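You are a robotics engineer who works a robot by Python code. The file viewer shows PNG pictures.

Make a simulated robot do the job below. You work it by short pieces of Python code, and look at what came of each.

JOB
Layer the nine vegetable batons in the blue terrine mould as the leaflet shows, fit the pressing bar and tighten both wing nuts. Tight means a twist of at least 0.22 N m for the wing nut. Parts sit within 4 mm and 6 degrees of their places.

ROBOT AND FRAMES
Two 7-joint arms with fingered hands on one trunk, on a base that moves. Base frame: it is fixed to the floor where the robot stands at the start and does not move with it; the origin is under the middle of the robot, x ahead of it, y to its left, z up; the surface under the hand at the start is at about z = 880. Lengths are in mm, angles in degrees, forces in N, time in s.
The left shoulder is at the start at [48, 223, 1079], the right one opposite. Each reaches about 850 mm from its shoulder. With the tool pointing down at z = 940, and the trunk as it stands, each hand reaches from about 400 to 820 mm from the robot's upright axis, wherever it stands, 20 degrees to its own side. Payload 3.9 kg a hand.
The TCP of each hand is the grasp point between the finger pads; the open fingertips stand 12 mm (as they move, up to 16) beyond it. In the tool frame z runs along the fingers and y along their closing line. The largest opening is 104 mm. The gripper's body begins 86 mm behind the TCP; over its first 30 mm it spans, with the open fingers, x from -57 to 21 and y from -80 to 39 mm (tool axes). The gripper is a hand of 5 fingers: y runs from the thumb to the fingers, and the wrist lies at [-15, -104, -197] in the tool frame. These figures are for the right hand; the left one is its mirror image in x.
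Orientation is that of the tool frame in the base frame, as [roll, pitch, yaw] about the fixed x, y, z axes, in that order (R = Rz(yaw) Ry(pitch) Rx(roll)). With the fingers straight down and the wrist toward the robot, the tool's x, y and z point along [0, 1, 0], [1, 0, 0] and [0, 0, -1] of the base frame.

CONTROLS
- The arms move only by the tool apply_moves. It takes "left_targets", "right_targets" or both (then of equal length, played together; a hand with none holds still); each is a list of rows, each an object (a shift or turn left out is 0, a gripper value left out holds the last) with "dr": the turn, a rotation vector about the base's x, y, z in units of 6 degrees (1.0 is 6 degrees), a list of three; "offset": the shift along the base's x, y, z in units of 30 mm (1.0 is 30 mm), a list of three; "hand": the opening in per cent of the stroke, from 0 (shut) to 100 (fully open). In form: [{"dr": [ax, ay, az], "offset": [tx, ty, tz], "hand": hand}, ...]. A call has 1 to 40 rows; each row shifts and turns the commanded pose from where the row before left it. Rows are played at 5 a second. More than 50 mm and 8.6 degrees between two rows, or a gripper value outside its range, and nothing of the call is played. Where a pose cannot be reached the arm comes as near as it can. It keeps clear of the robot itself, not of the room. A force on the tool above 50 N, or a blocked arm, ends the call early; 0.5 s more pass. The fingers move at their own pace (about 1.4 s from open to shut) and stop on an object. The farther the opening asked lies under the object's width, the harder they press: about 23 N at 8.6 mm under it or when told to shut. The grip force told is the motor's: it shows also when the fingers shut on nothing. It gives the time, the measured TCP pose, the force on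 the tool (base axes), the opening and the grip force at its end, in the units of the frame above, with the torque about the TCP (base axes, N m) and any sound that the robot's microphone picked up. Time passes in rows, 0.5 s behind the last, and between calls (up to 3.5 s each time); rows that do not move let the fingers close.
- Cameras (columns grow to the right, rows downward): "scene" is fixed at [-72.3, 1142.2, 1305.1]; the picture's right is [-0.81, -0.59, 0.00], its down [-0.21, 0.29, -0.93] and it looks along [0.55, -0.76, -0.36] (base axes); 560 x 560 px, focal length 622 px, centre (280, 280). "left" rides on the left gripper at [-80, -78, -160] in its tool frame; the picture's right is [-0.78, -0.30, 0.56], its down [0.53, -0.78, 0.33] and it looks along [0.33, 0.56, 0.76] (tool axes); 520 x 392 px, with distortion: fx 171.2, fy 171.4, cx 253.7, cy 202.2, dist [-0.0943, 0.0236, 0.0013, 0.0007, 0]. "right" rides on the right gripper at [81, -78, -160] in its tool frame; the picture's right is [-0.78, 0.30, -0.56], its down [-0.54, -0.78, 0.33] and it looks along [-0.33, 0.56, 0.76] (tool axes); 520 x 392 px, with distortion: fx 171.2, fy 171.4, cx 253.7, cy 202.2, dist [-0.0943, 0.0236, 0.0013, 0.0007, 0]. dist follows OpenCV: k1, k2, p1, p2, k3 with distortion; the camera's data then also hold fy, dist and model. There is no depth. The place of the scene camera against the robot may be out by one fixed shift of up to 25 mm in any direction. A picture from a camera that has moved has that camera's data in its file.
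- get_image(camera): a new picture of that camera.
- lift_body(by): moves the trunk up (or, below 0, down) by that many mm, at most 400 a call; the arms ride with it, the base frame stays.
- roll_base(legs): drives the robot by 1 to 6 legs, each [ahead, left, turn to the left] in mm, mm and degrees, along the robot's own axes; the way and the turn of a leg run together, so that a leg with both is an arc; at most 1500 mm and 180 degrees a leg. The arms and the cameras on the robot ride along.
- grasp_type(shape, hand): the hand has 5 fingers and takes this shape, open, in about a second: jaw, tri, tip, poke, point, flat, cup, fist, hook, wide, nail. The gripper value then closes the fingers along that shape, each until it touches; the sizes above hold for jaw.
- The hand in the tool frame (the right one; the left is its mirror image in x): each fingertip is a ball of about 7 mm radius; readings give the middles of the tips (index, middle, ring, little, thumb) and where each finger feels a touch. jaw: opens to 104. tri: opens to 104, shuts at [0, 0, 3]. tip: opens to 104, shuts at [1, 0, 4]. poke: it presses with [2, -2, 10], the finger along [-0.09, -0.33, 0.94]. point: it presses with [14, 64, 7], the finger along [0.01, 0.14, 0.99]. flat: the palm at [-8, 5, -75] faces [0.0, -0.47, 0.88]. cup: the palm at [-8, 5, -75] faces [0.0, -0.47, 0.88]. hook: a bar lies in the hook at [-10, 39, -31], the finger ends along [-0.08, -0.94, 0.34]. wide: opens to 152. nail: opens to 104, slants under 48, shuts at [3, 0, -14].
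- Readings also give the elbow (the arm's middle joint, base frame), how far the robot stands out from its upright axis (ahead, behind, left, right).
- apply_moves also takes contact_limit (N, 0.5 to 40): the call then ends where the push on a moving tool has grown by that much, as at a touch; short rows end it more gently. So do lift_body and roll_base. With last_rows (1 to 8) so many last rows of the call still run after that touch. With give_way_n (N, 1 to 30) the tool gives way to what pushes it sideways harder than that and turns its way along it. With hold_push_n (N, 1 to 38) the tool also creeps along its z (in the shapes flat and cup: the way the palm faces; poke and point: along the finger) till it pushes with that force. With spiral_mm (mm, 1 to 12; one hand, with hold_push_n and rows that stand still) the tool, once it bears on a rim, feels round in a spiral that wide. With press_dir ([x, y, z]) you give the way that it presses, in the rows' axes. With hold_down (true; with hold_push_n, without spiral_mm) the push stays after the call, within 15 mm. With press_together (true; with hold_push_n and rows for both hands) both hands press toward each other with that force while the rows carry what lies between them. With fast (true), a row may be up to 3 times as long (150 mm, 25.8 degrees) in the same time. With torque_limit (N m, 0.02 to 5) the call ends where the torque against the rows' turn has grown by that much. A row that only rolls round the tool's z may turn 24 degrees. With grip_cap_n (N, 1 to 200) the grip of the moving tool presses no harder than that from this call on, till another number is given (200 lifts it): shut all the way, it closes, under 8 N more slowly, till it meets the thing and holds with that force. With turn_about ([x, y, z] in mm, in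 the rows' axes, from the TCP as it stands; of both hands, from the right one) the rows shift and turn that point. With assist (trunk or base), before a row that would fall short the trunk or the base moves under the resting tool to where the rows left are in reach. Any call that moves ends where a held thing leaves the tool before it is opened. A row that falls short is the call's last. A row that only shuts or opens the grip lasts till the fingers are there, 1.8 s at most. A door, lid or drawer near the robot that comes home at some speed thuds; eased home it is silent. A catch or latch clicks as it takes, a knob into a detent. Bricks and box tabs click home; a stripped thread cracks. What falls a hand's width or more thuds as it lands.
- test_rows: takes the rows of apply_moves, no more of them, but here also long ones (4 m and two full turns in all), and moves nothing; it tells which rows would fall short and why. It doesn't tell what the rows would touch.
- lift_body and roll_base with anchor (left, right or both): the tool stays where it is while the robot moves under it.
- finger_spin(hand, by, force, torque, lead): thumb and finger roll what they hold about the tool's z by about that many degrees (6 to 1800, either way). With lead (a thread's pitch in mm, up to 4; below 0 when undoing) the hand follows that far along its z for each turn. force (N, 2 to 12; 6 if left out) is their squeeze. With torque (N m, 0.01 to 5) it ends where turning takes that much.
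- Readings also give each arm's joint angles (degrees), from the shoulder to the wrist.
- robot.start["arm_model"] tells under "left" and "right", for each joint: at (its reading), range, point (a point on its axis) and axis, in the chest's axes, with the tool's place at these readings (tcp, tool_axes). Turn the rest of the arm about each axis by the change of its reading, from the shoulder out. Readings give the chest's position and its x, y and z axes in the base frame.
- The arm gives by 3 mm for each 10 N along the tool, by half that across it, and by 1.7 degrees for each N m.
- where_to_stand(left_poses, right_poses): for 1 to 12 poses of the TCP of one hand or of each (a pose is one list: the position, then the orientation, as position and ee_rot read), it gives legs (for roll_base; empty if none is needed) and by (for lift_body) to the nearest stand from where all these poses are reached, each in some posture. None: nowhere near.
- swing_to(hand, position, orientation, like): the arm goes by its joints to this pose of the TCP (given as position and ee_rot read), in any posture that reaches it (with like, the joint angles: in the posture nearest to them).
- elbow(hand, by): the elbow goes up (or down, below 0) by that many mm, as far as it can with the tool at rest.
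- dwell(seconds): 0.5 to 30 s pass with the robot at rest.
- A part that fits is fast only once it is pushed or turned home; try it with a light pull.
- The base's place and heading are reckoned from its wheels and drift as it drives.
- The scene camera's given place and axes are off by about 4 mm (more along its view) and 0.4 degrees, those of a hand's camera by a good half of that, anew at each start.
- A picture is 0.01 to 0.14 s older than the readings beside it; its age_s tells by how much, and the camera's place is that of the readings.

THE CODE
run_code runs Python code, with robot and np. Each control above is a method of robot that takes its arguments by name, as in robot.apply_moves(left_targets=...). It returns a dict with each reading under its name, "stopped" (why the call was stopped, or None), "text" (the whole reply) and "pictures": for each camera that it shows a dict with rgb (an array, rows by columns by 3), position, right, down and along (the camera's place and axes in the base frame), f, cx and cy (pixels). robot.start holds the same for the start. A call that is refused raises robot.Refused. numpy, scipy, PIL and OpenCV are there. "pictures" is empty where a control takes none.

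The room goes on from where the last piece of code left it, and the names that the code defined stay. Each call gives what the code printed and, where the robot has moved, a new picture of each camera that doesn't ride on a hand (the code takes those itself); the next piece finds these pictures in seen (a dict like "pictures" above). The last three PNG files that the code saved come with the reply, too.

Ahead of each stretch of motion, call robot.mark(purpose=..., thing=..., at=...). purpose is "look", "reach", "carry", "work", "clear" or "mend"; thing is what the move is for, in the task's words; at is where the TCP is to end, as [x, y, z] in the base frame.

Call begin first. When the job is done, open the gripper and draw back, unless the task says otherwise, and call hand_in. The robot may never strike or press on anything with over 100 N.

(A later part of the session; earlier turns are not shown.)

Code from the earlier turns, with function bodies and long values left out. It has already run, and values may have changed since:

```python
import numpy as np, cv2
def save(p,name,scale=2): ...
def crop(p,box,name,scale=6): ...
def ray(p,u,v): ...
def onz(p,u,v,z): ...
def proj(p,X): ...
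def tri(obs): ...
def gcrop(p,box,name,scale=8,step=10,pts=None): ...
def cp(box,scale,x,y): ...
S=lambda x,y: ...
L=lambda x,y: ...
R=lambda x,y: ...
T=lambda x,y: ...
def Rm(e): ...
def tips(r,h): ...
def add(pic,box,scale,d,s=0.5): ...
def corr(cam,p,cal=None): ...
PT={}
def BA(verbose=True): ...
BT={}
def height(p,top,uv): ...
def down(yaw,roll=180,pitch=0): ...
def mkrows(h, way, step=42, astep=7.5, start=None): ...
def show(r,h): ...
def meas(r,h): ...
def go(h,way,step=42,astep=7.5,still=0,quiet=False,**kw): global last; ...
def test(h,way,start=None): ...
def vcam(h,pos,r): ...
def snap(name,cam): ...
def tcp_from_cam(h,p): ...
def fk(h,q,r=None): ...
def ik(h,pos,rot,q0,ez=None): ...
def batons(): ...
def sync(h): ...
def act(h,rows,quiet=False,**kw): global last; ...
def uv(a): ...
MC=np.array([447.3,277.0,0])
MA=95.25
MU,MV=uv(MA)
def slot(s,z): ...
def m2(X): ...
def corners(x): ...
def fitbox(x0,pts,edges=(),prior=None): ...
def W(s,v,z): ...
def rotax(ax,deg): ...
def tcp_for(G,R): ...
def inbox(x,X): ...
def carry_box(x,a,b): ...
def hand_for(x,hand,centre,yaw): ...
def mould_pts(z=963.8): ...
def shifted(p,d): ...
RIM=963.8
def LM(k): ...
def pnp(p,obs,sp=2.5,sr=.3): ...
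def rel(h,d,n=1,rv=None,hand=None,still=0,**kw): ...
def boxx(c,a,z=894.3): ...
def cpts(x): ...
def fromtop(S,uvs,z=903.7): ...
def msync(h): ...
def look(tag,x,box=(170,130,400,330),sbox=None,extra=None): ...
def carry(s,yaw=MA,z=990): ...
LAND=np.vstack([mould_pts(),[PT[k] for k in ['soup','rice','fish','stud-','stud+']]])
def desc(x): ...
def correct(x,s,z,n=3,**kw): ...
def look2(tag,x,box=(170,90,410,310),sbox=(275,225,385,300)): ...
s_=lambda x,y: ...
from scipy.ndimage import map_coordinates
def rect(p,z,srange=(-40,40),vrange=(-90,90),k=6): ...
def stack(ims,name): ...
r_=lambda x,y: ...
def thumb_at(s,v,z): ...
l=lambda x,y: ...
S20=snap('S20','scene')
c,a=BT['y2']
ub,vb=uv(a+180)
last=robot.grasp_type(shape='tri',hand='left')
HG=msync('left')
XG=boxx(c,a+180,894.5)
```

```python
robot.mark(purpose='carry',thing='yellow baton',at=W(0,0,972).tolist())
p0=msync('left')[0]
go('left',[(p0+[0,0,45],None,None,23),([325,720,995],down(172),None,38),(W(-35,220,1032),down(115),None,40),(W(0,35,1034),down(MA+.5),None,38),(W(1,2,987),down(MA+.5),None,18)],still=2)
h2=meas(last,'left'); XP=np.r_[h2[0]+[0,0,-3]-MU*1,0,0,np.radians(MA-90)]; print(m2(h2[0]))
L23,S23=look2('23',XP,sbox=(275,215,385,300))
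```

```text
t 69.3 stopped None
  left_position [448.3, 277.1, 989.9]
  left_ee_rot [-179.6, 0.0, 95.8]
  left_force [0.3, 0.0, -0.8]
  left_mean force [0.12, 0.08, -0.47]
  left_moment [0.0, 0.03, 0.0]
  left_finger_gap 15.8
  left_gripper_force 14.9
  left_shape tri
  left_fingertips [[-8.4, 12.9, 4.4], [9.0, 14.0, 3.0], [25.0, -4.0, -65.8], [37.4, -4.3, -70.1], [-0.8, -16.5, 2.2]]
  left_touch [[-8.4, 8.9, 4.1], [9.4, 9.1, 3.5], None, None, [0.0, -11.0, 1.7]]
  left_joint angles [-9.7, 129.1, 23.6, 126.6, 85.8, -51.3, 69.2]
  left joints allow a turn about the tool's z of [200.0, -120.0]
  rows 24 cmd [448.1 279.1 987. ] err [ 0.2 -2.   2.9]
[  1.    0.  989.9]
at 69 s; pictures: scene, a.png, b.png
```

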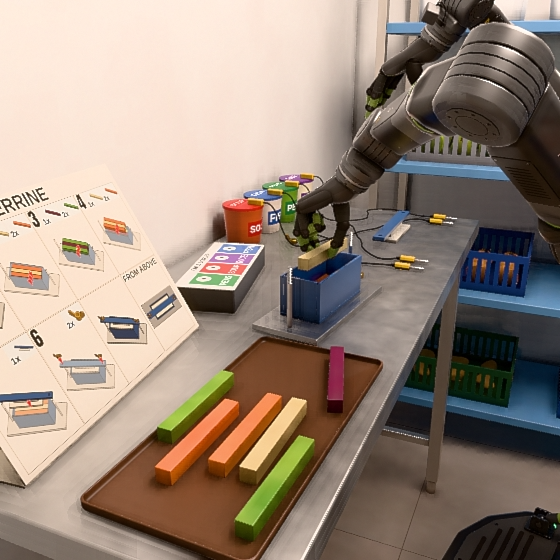

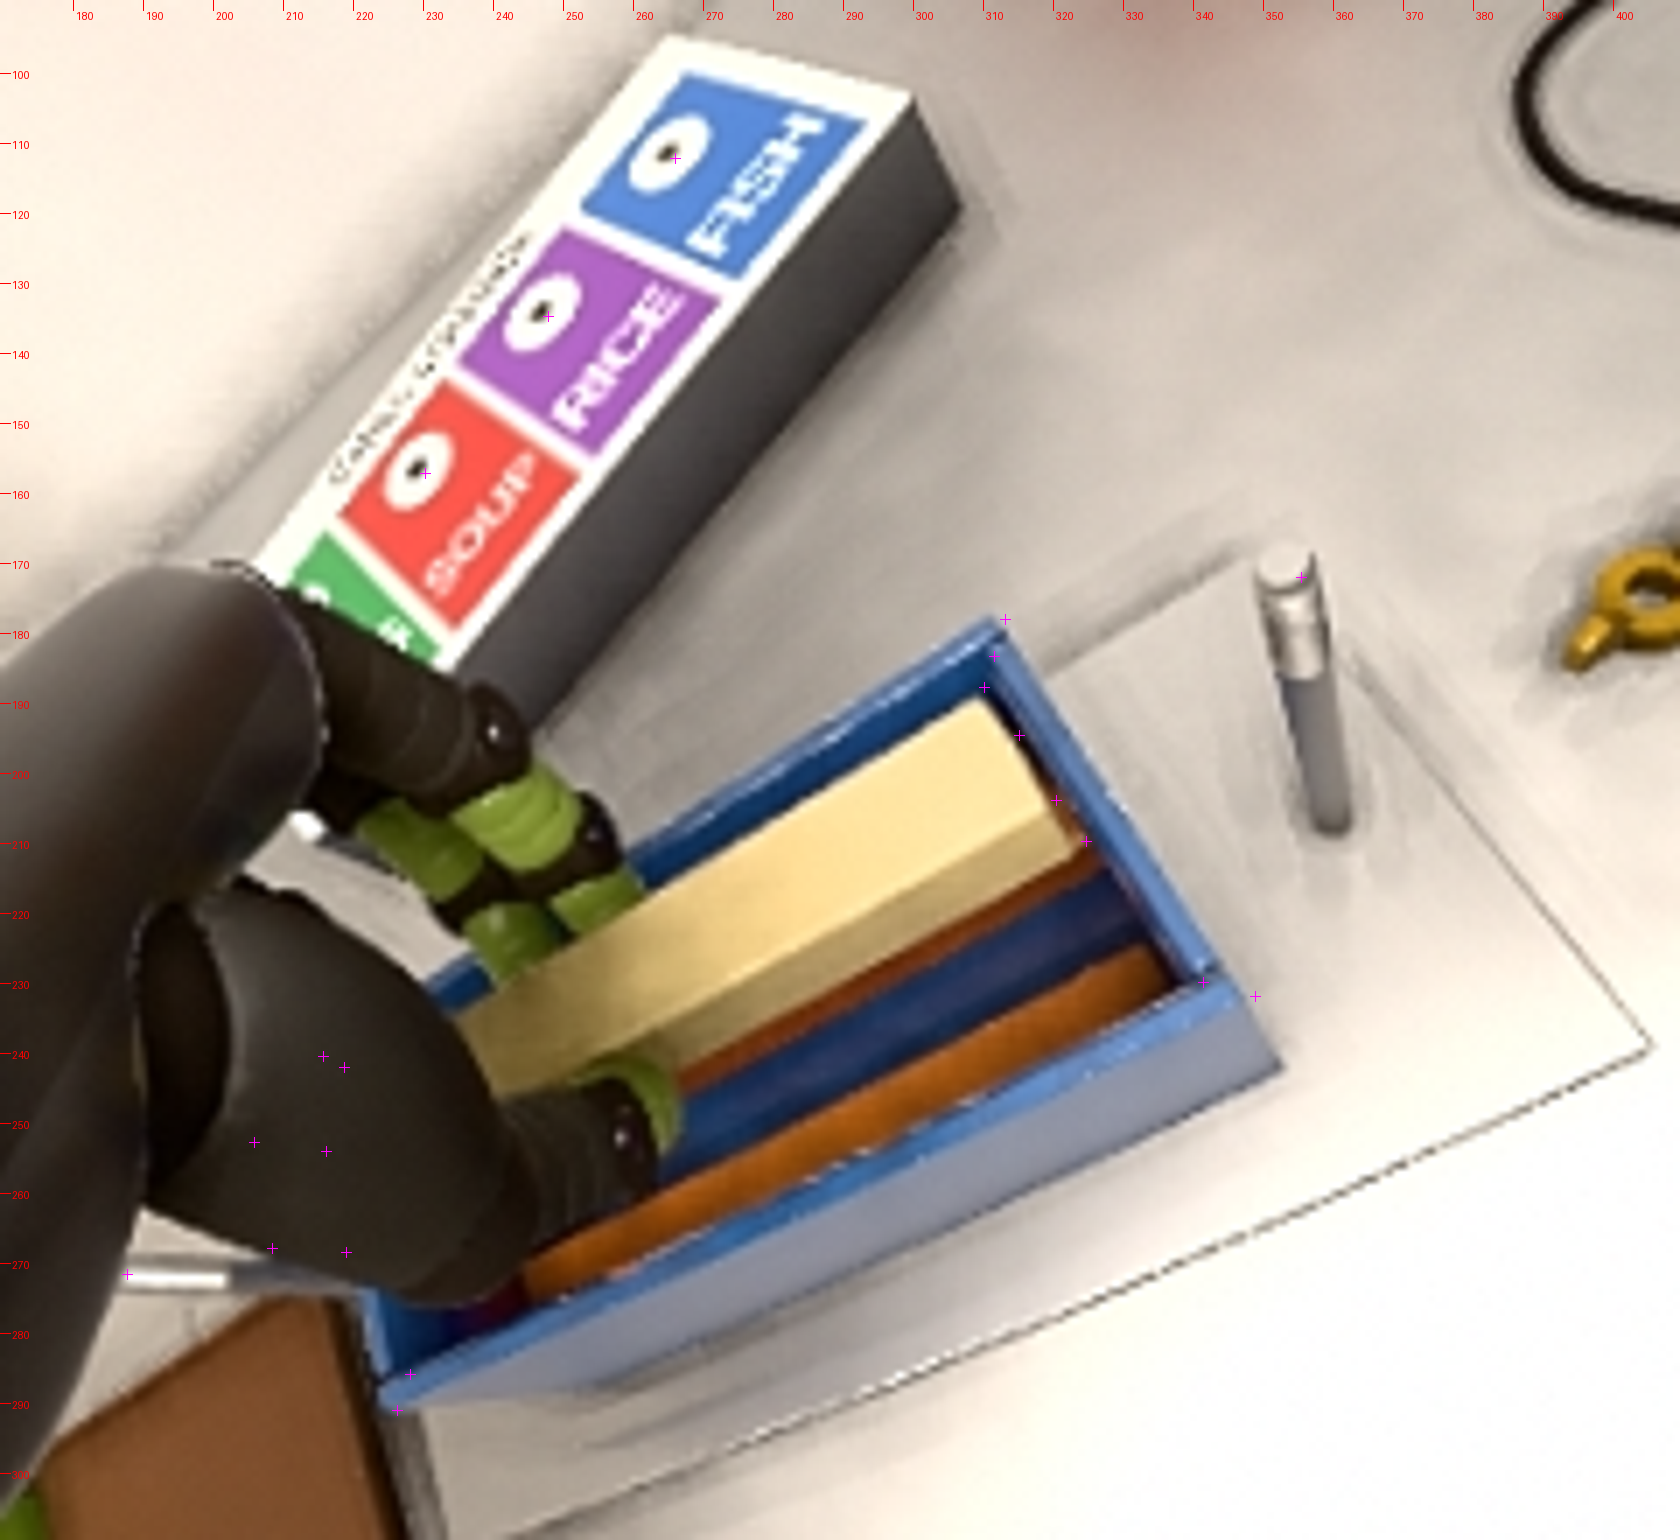

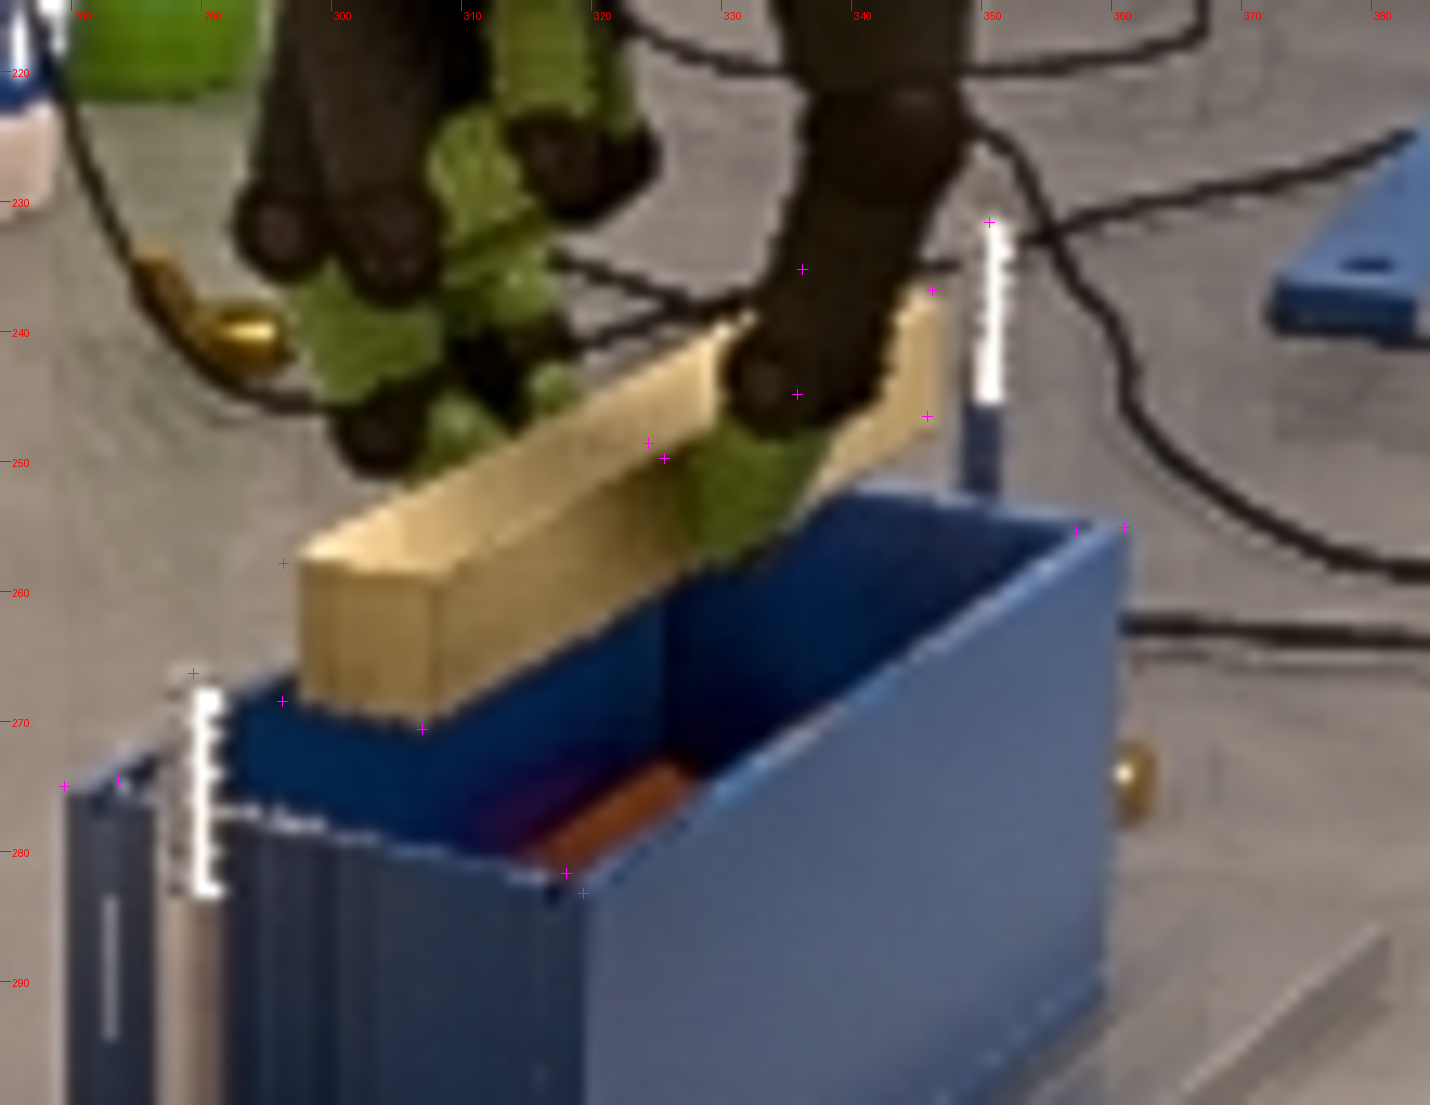

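```python
l=lambda x,y:cp((170,90),7,x,y); s_=lambda x,y:cp((275,215),13,x,y)
Lc=pnp(L23,[((37,-83,RIM),l(990,615)),((-37,-83,RIM),l(1242,997)),((-37,-83,891),l(1284,1068)),((-37,83,RIM),l(381,1408)),('stud-',l(1284,563)),('fish',l(668,153)),('rice',l(541,311)),('soup',l(417,469))])
INP=[((1,-1,1),l(979,697)),((-1,-1,1),l(1050,810)),((-1,-1,-1),l(1077,851))]
INE=[((1,1,1),(1,-1,1),l(645,897)),((1,1,1),(1,-1,1),l(452,1017)),((-1,1,1),(-1,-1,1),l(600,1048)),((-1,1,-1),(-1,-1,-1),l(680,1072))]
def fitheld(Lc,S,sp,x0): return fitbox(x0,[(Lc,)+q for q in INP]+[(S,)+q for q in sp],[(Lc,)+q for q in INE])
XB=fitheld(Lc,S23,[((1,1,1),s_(297,557)),((-1,1,1),s_(437,577)),((-1,1,-1),s_(436,726)),((1,1,-1),s_(298,703)),((-1,-1,1),s_(942,288)),((-1,-1,-1),s_(938,425))],XP)
desc(XB)
```

```text
pnp [-1.  -1.8 -3.2] [ 0.1 -0.1  0.1] res [ 0.2 -0.2 -0.2 -0.6  0.  -0.3 -0.2  0.2  0.3  0.9 -0.   0.  -0.1  0.1
 -0.   0.1]
res [-0.2 -0.4 -0.5 -0.6  0.4  0.2 -0.3  0.2 -0.2  0.1  0.  -0.4 -0.1 -0.2
  0.2  0.6  0.5 -0.1  0.   0.4 -1.3  0. ]
s,v,z [ -1.9  -0.  986.9] roll,pitch,yaw err [ 2.8  0.8 -0.2]
at 69 s; pictures: none, as the robot has not moved
```

```python
XP=correct(XB,0.0,968.5)
L24,S24=look2('24',XP)
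R24=snap('R24','right'); gcrop(R24,(40,150,170,245),'c.png',11,pts=np.vstack([cpts(XP),LAND]))
```

```text
t 70.5 stopped None
  left_position [449.9, 277.1, 970.7]
  left_ee_rot [177.3, 0.8, 95.7]
  left_force [-0.8, -0.2, -0.4]
  left_moment [-0.01, -0.01, -0.02]
  left_finger_gap 15.8
  left_gripper_force 14.8
  left_shape tri
  left_fingertips [[-8.4, 12.9, 4.4], [8.6, 14.5, 4.2], [25.0, -4.0, -65.8], [37.4, -4.3, -70.1], [-0.8, -16.5, 2.2]]
  left_touch [[-7.8, 9.0, 4.4], [9.5, 9.1, 2.1], None, None, [0.1, -11.4, 2.1]]
  left_joint angles [-11.5, 127.5, 22.0, 129.7, 76.0, -49.2, 76.5]
  left joints allow a turn about the tool's z of [220.0, -110.0]
[  2.6  -0.1 970.7] aim [  2.7   0.1 971.6]
at 71 s; pictures: scene, a.png, b.png, c.png
```

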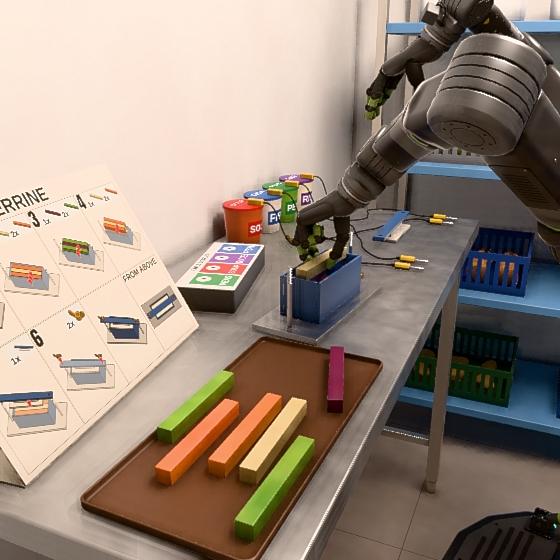

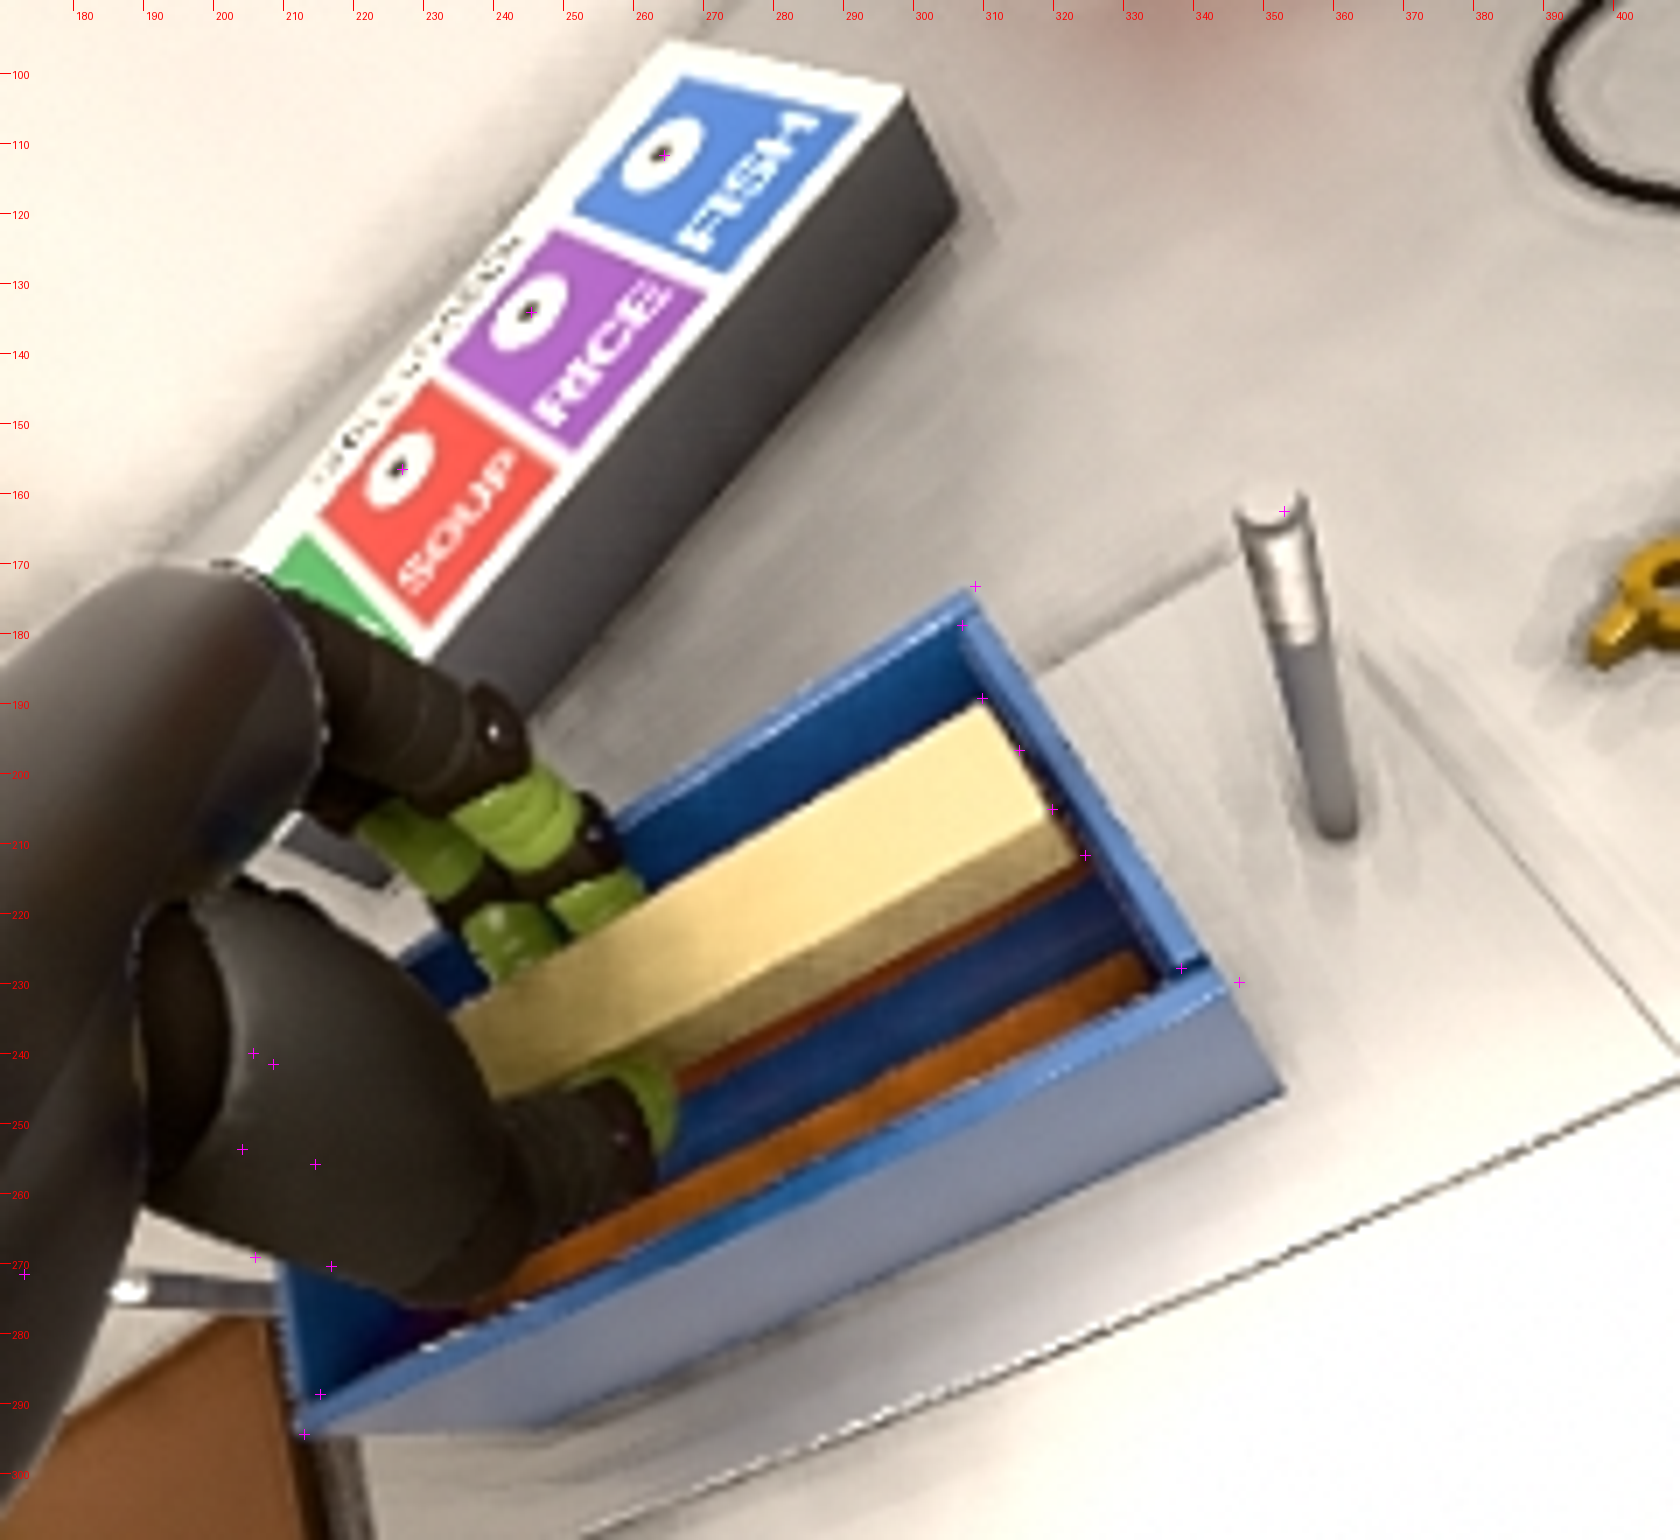

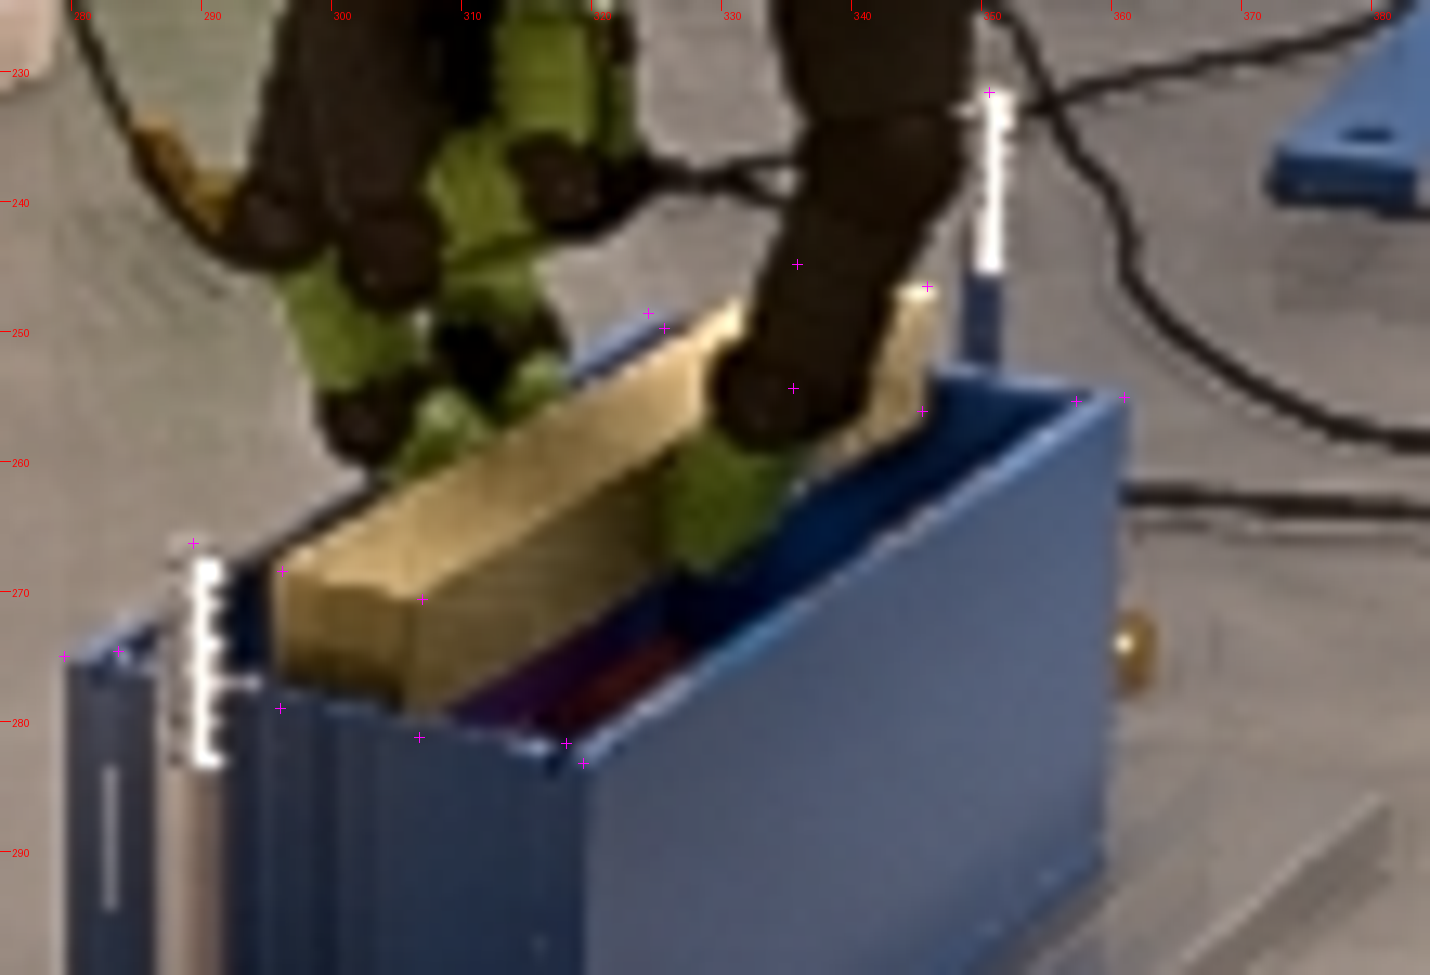

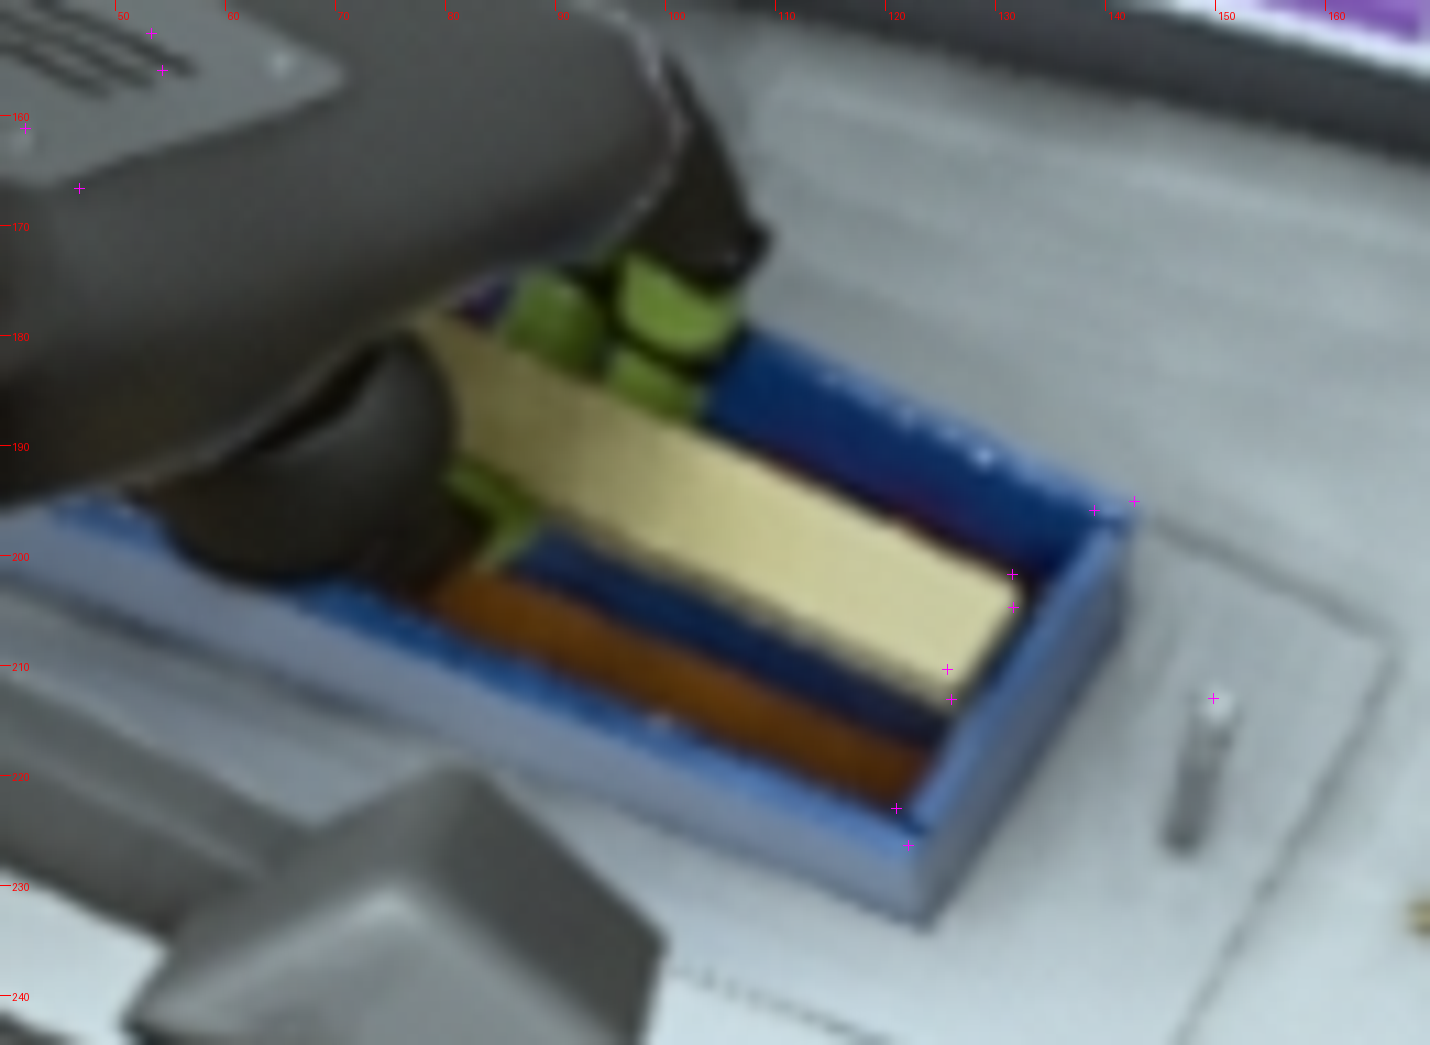

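```python
def edge(p,z,s0,v0,v1,w=2.5):
    s=np.arange(s0-w-2,s0+w+2,.05); v=np.linspace(v0,v1,25); Vv,Ss=np.meshgrid(v,s)
    U=proj(p,MC+Ss.reshape(-1,1)*MU+Vv.reshape(-1,1)*MV+[0,0,z])
    im=np.stack([map_coordinates(p['rgb'][...,i].astype(float),[U[:,1],U[:,0]],order=3).reshape(Ss.shape).mean(1) for i in range(3)],-1)
    g=np.linalg.norm(np.gradient(im,axis=0),axis=1); g[:40]=0; g[-40:]=0
    return round(float(s[np.argmax(g)]),2)
l=lambda x,y:cp((170,90),7,x,y); s_=lambda x,y:cp((275,225),13,x,y); r_=lambda x,y:cp((40,150),11,x,y)
Lc=pnp(L24,[((37,-83,RIM),l(966,586)),((-37,-83,RIM),l(1228,987)),((-37,-83,891),l(1286,1090)),((-37,83,RIM),l(296,1434)),('stud-',l(1271,503)),('fish',l(661,153)),('rice',l(528,311)),('soup',l(399,468))])
XB=fitheld(Lc,S24,[((1,1,1),s_(270,572)),((-1,1,1),s_(414,600)),((-1,-1,1),s_(936,290)),((-1,-1,-1),s_(930,420))],XP); desc(XB)
Rc=pnp(R24,[((37,-83,RIM),r_(1138,508)),((-37,-83,RIM),r_(920,848)),((-37,-83,891),r_(925,933)),('stud-',r_(1216,703))])
zt=XB[2]+9.2; zb=XB[2]-9.2
for nm,p,vr in [('L',Lc,[(-70,-50),(-45,-25)]),('R',Rc,[(-70,-50),(-45,-25)])]:
    for v0,v1 in vr:
        print(nm,v0,'far out',edge(p,RIM,37,v0,v1),'near out',edge(p,RIM,-37,v0,v1,1.5),'near bottom',edge(p,891,-37,v0,v1),'| y far top',edge(p,zt,10,v0,v1),'y near top',edge(p,zt,-10,v0,v1,1.5),'y near bot',edge(p,zb,-10,v0,v1),'| near orange',edge(p,917.5,-11,v0,v1))
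print('rear',edge(Lc,zt,10,5,25),edge(Lc,RIM,37,35,45),edge(Lc,917.5,-11,10,30))
stack([rect(Lc,zt,k=8),rect(Rc,zt,k=8)],'a.png')
```

```text
pnp [-0.3 -1.9 -2. ] [ 0.2 -0.1  0.1] res [ 0.  -0.1  0.  -0.5 -0.  -0.4 -0.3  0.1  0.3  0.7 -0.   0.1 -0.  -0.
 -0.1  0.1]
res [ 0.1 -0.2 -0.4 -0.3  0.6  0.6  0.2 -0.  -0.2 -0.  -0.5  0.  -0.4 -0.3
  0.   0.6 -1.   0.2]
s,v,z [  1.   -0.9 967.8] roll,pitch,yaw err [ 0.1  0.  -0.8]
pnp [-0.4  0.8  0.1] [ 0.  -0.1  0. ] res [-0.1 -0.1 -0.7  0.3  0.7 -0.5  0.1  0.1]
L -70 far out 34.5 near out -37.6 near bottom -38.05 | y far top 9.35 y near top -10.8 y near bot -10.35 | near orange -11.15
L -45 far out 34.55 near out -38.1 near bottom -37.95 | y far top 9.9 y near top -10.2 y near bot -9.8 | near orange -11.1
R -70 far out 36.9 near out -35.55 near bottom -38.55 | y far top 9.5 y near top -11.1 y near bot -10.95 | near orange -11.45
R -45 far out 36.95 near out -38.15 near bottom -39.1 | y far top 9.95 y near top -10.55 y near bot -7.55 | near orange -11.1
rear 11.25 37.0 -11.05
at 71 s; pictures: a.png
```

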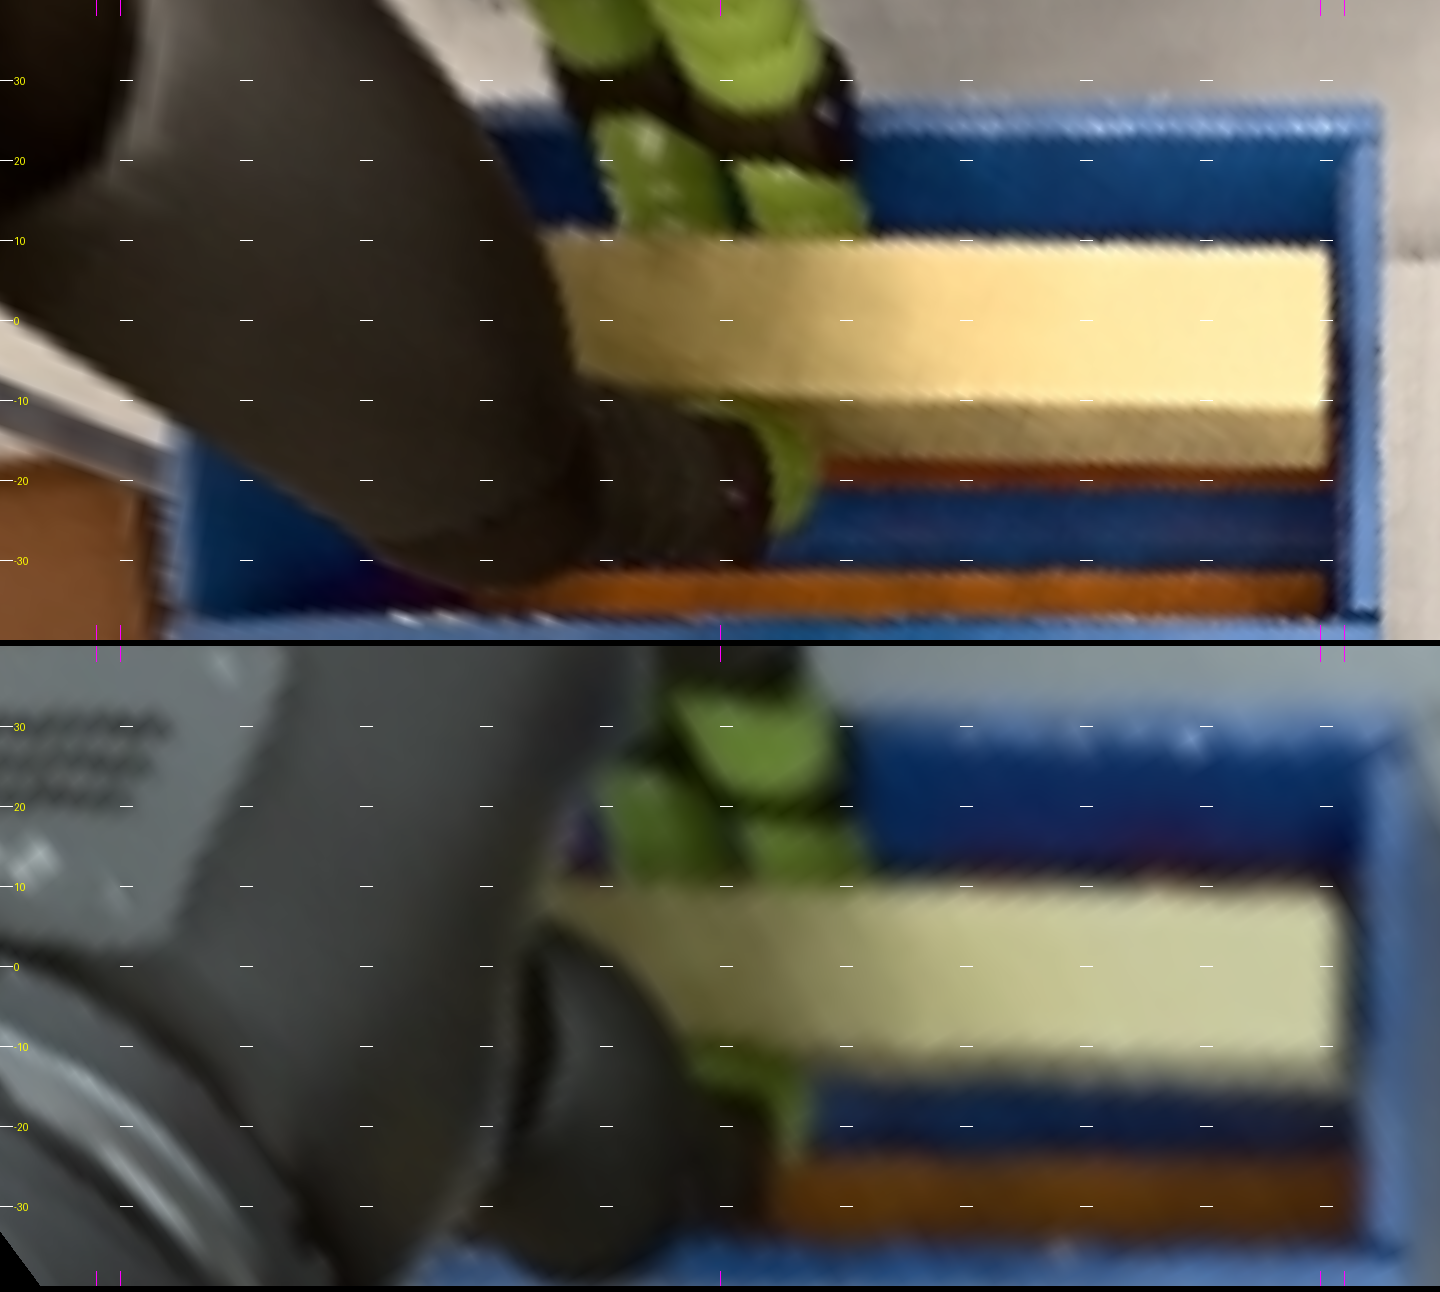

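```python
def dots(p,names=('fish','rice','soup')):
    out=[]
    for n in names:
        u0,v0=proj(p,PT[n])[0]; g=p['rgb'].astype(float).min(2)
        i,j=int(round(v0)),int(round(u0)); w=g[i-3:i+4,j-3:j+4]
        # darkest grey pixel inside the white disc
        rgb=p['rgb'][i-3:i+4,j-3:j+4].astype(float); sc=rgb.max(2); a,b=np.unravel_index(np.argmin(sc),sc.shape); i+=a-3;j+=b-3
        sc=p['rgb'][i-1:i+2,j-1:j+2].astype(float).max(2); wt=np.clip(sc.max()-sc,0,None)**1.5; yy,xx=np.mgrid[i-1:i+2,j-1:j+2]
        out.append((n,((wt*xx).sum()/wt.sum(),(wt*yy).sum()/wt.sum())))
    return out
def edge2(p,A,B,n,w=3.5,rng=(0,1)):
    # strongest colour edge across the 3D segment A-B, n = 3D direction across; returns offset along n
    s=np.arange(-w-1,w+1,.05); t=np.linspace(*rng,25)
    X=A+(B-A)*t[None,:,None]+n*s[:,None,None]; U=proj(p,X.reshape(-1,3))
    im=np.stack([map_coordinates(p['rgb'][...,i].astype(float),[U[:,1],U[:,0]],order=3).reshape(len(s),-1).mean(1) for i in range(3)],-1)
    g=np.linalg.norm(np.gradient(im,axis=0),axis=1); g[:20]=0; g[-20:]=0
    return float(s[np.argmax(g)])
rel('left',-MU*0.7+MV*0.9,rv=[0,0,1.4],still=2,quiet=True); print(m2(meas(last,'left')[0]),last['left_ee_rot'])
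L25=snap('L25','left');S25=snap('S25','scene')
gcrop(L25,(170,90,410,310),'a.png',7,pts=LAND); gcrop(S25,(275,225,385,300),'b.png',13,pts=np.vstack([cpts(XP),LAND]))
# carry the last camera solution over by optical flow of the fixed landmarks
def track(p0,pc0,p1,keys):
    g0=cv2.cvtColor(p0['rgb'],cv2.COLOR_RGB2GRAY); g1=cv2.cvtColor(p1['rgb'],cv2.COLOR_RGB2GRAY); out=[]
    for k in keys:
        u=proj(pc0,LM(k))[0]; guess=u+ (proj(p1,LM(k))[0]-proj(p0,LM(k))[0])*0
        T0=cv2.getRectSubPix(g0,(13,13),tuple(map(float,u))); I=cv2.getRectSubPix(g1,(29,29),tuple(map(float,guess)))
        T0=cv2.resize(T0,None,fx=5,fy=5,interpolation=cv2.INTER_CUBIC); I=cv2.resize(I,None,fx=5,fy=5,interpolation=cv2.INTER_CUBIC)
        m=cv2.matchTemplate(I,T0,cv2.TM_CCOEFF_NORMED); _,mx,_,loc=cv2.minMaxLoc(m)
        if mx>.85: out.append((k,tuple(guess+(np.array(loc)-40)/5)))
    return out
KEYS=[(37,-83,RIM),(-37,-83,RIM),(-37,-83,891),(-37,83,RIM),'stud-','fish','rice','soup']
Lc25=pnp(L25,track(L24,Lc,L25,KEYS))
def report(p,zt,zn):
    a=[edge(p,zt,10,*r) for r in [(-70,-50),(-45,-25),(5,25)]]; b=[edge(p,zt-18.4,-10,*r) for r in [(-70,-50),(-45,-25)]]; n=[edge(p,zn,-11,*r) for r in [(-70,-50),(-45,-25),(10,30)]]
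    k=np.polyfit([-60,-35,15],a,1); print('far top',a,'near bottom',b,'near side baton',n,'=> s',round(k[1]-10.1,2),'yaw err',round(-np.degrees(k[0]),2),'end',-75-edge2(p,W(-7,-75,zt),W(7,-75,zt),-MV,2.5))
report(Lc,zt,917.5); report(Lc25,zt,917.5)
```

```text
[  2.3   0.1 970.2] [177.5, 0.8, 97.2]
pnp [-1.3 -2.2 -1.3] [ 0.  -0.1  0.1] res [ 0.3 -0.1  0.   0.1 -0.2 -0.1  0.1  0.   0.1  0.  -0.1  0.  -0.1  0.1
 -0.  -0. ]
far top [9.35, 9.9, 11.25] near bottom [-10.35, -9.8] near side baton [-11.15, -11.1, -11.05] => s 0.75 yaw err -1.47 end -76.09999999999998
far top [9.9, 9.85, 9.75] near bottom [-9.9, -9.95] near side baton [-11.4, -11.4, -11.2] => s -0.32 yaw err 0.11 end -74.79999999999998
at 71 s; pictures: scene, a.png, b.png
```

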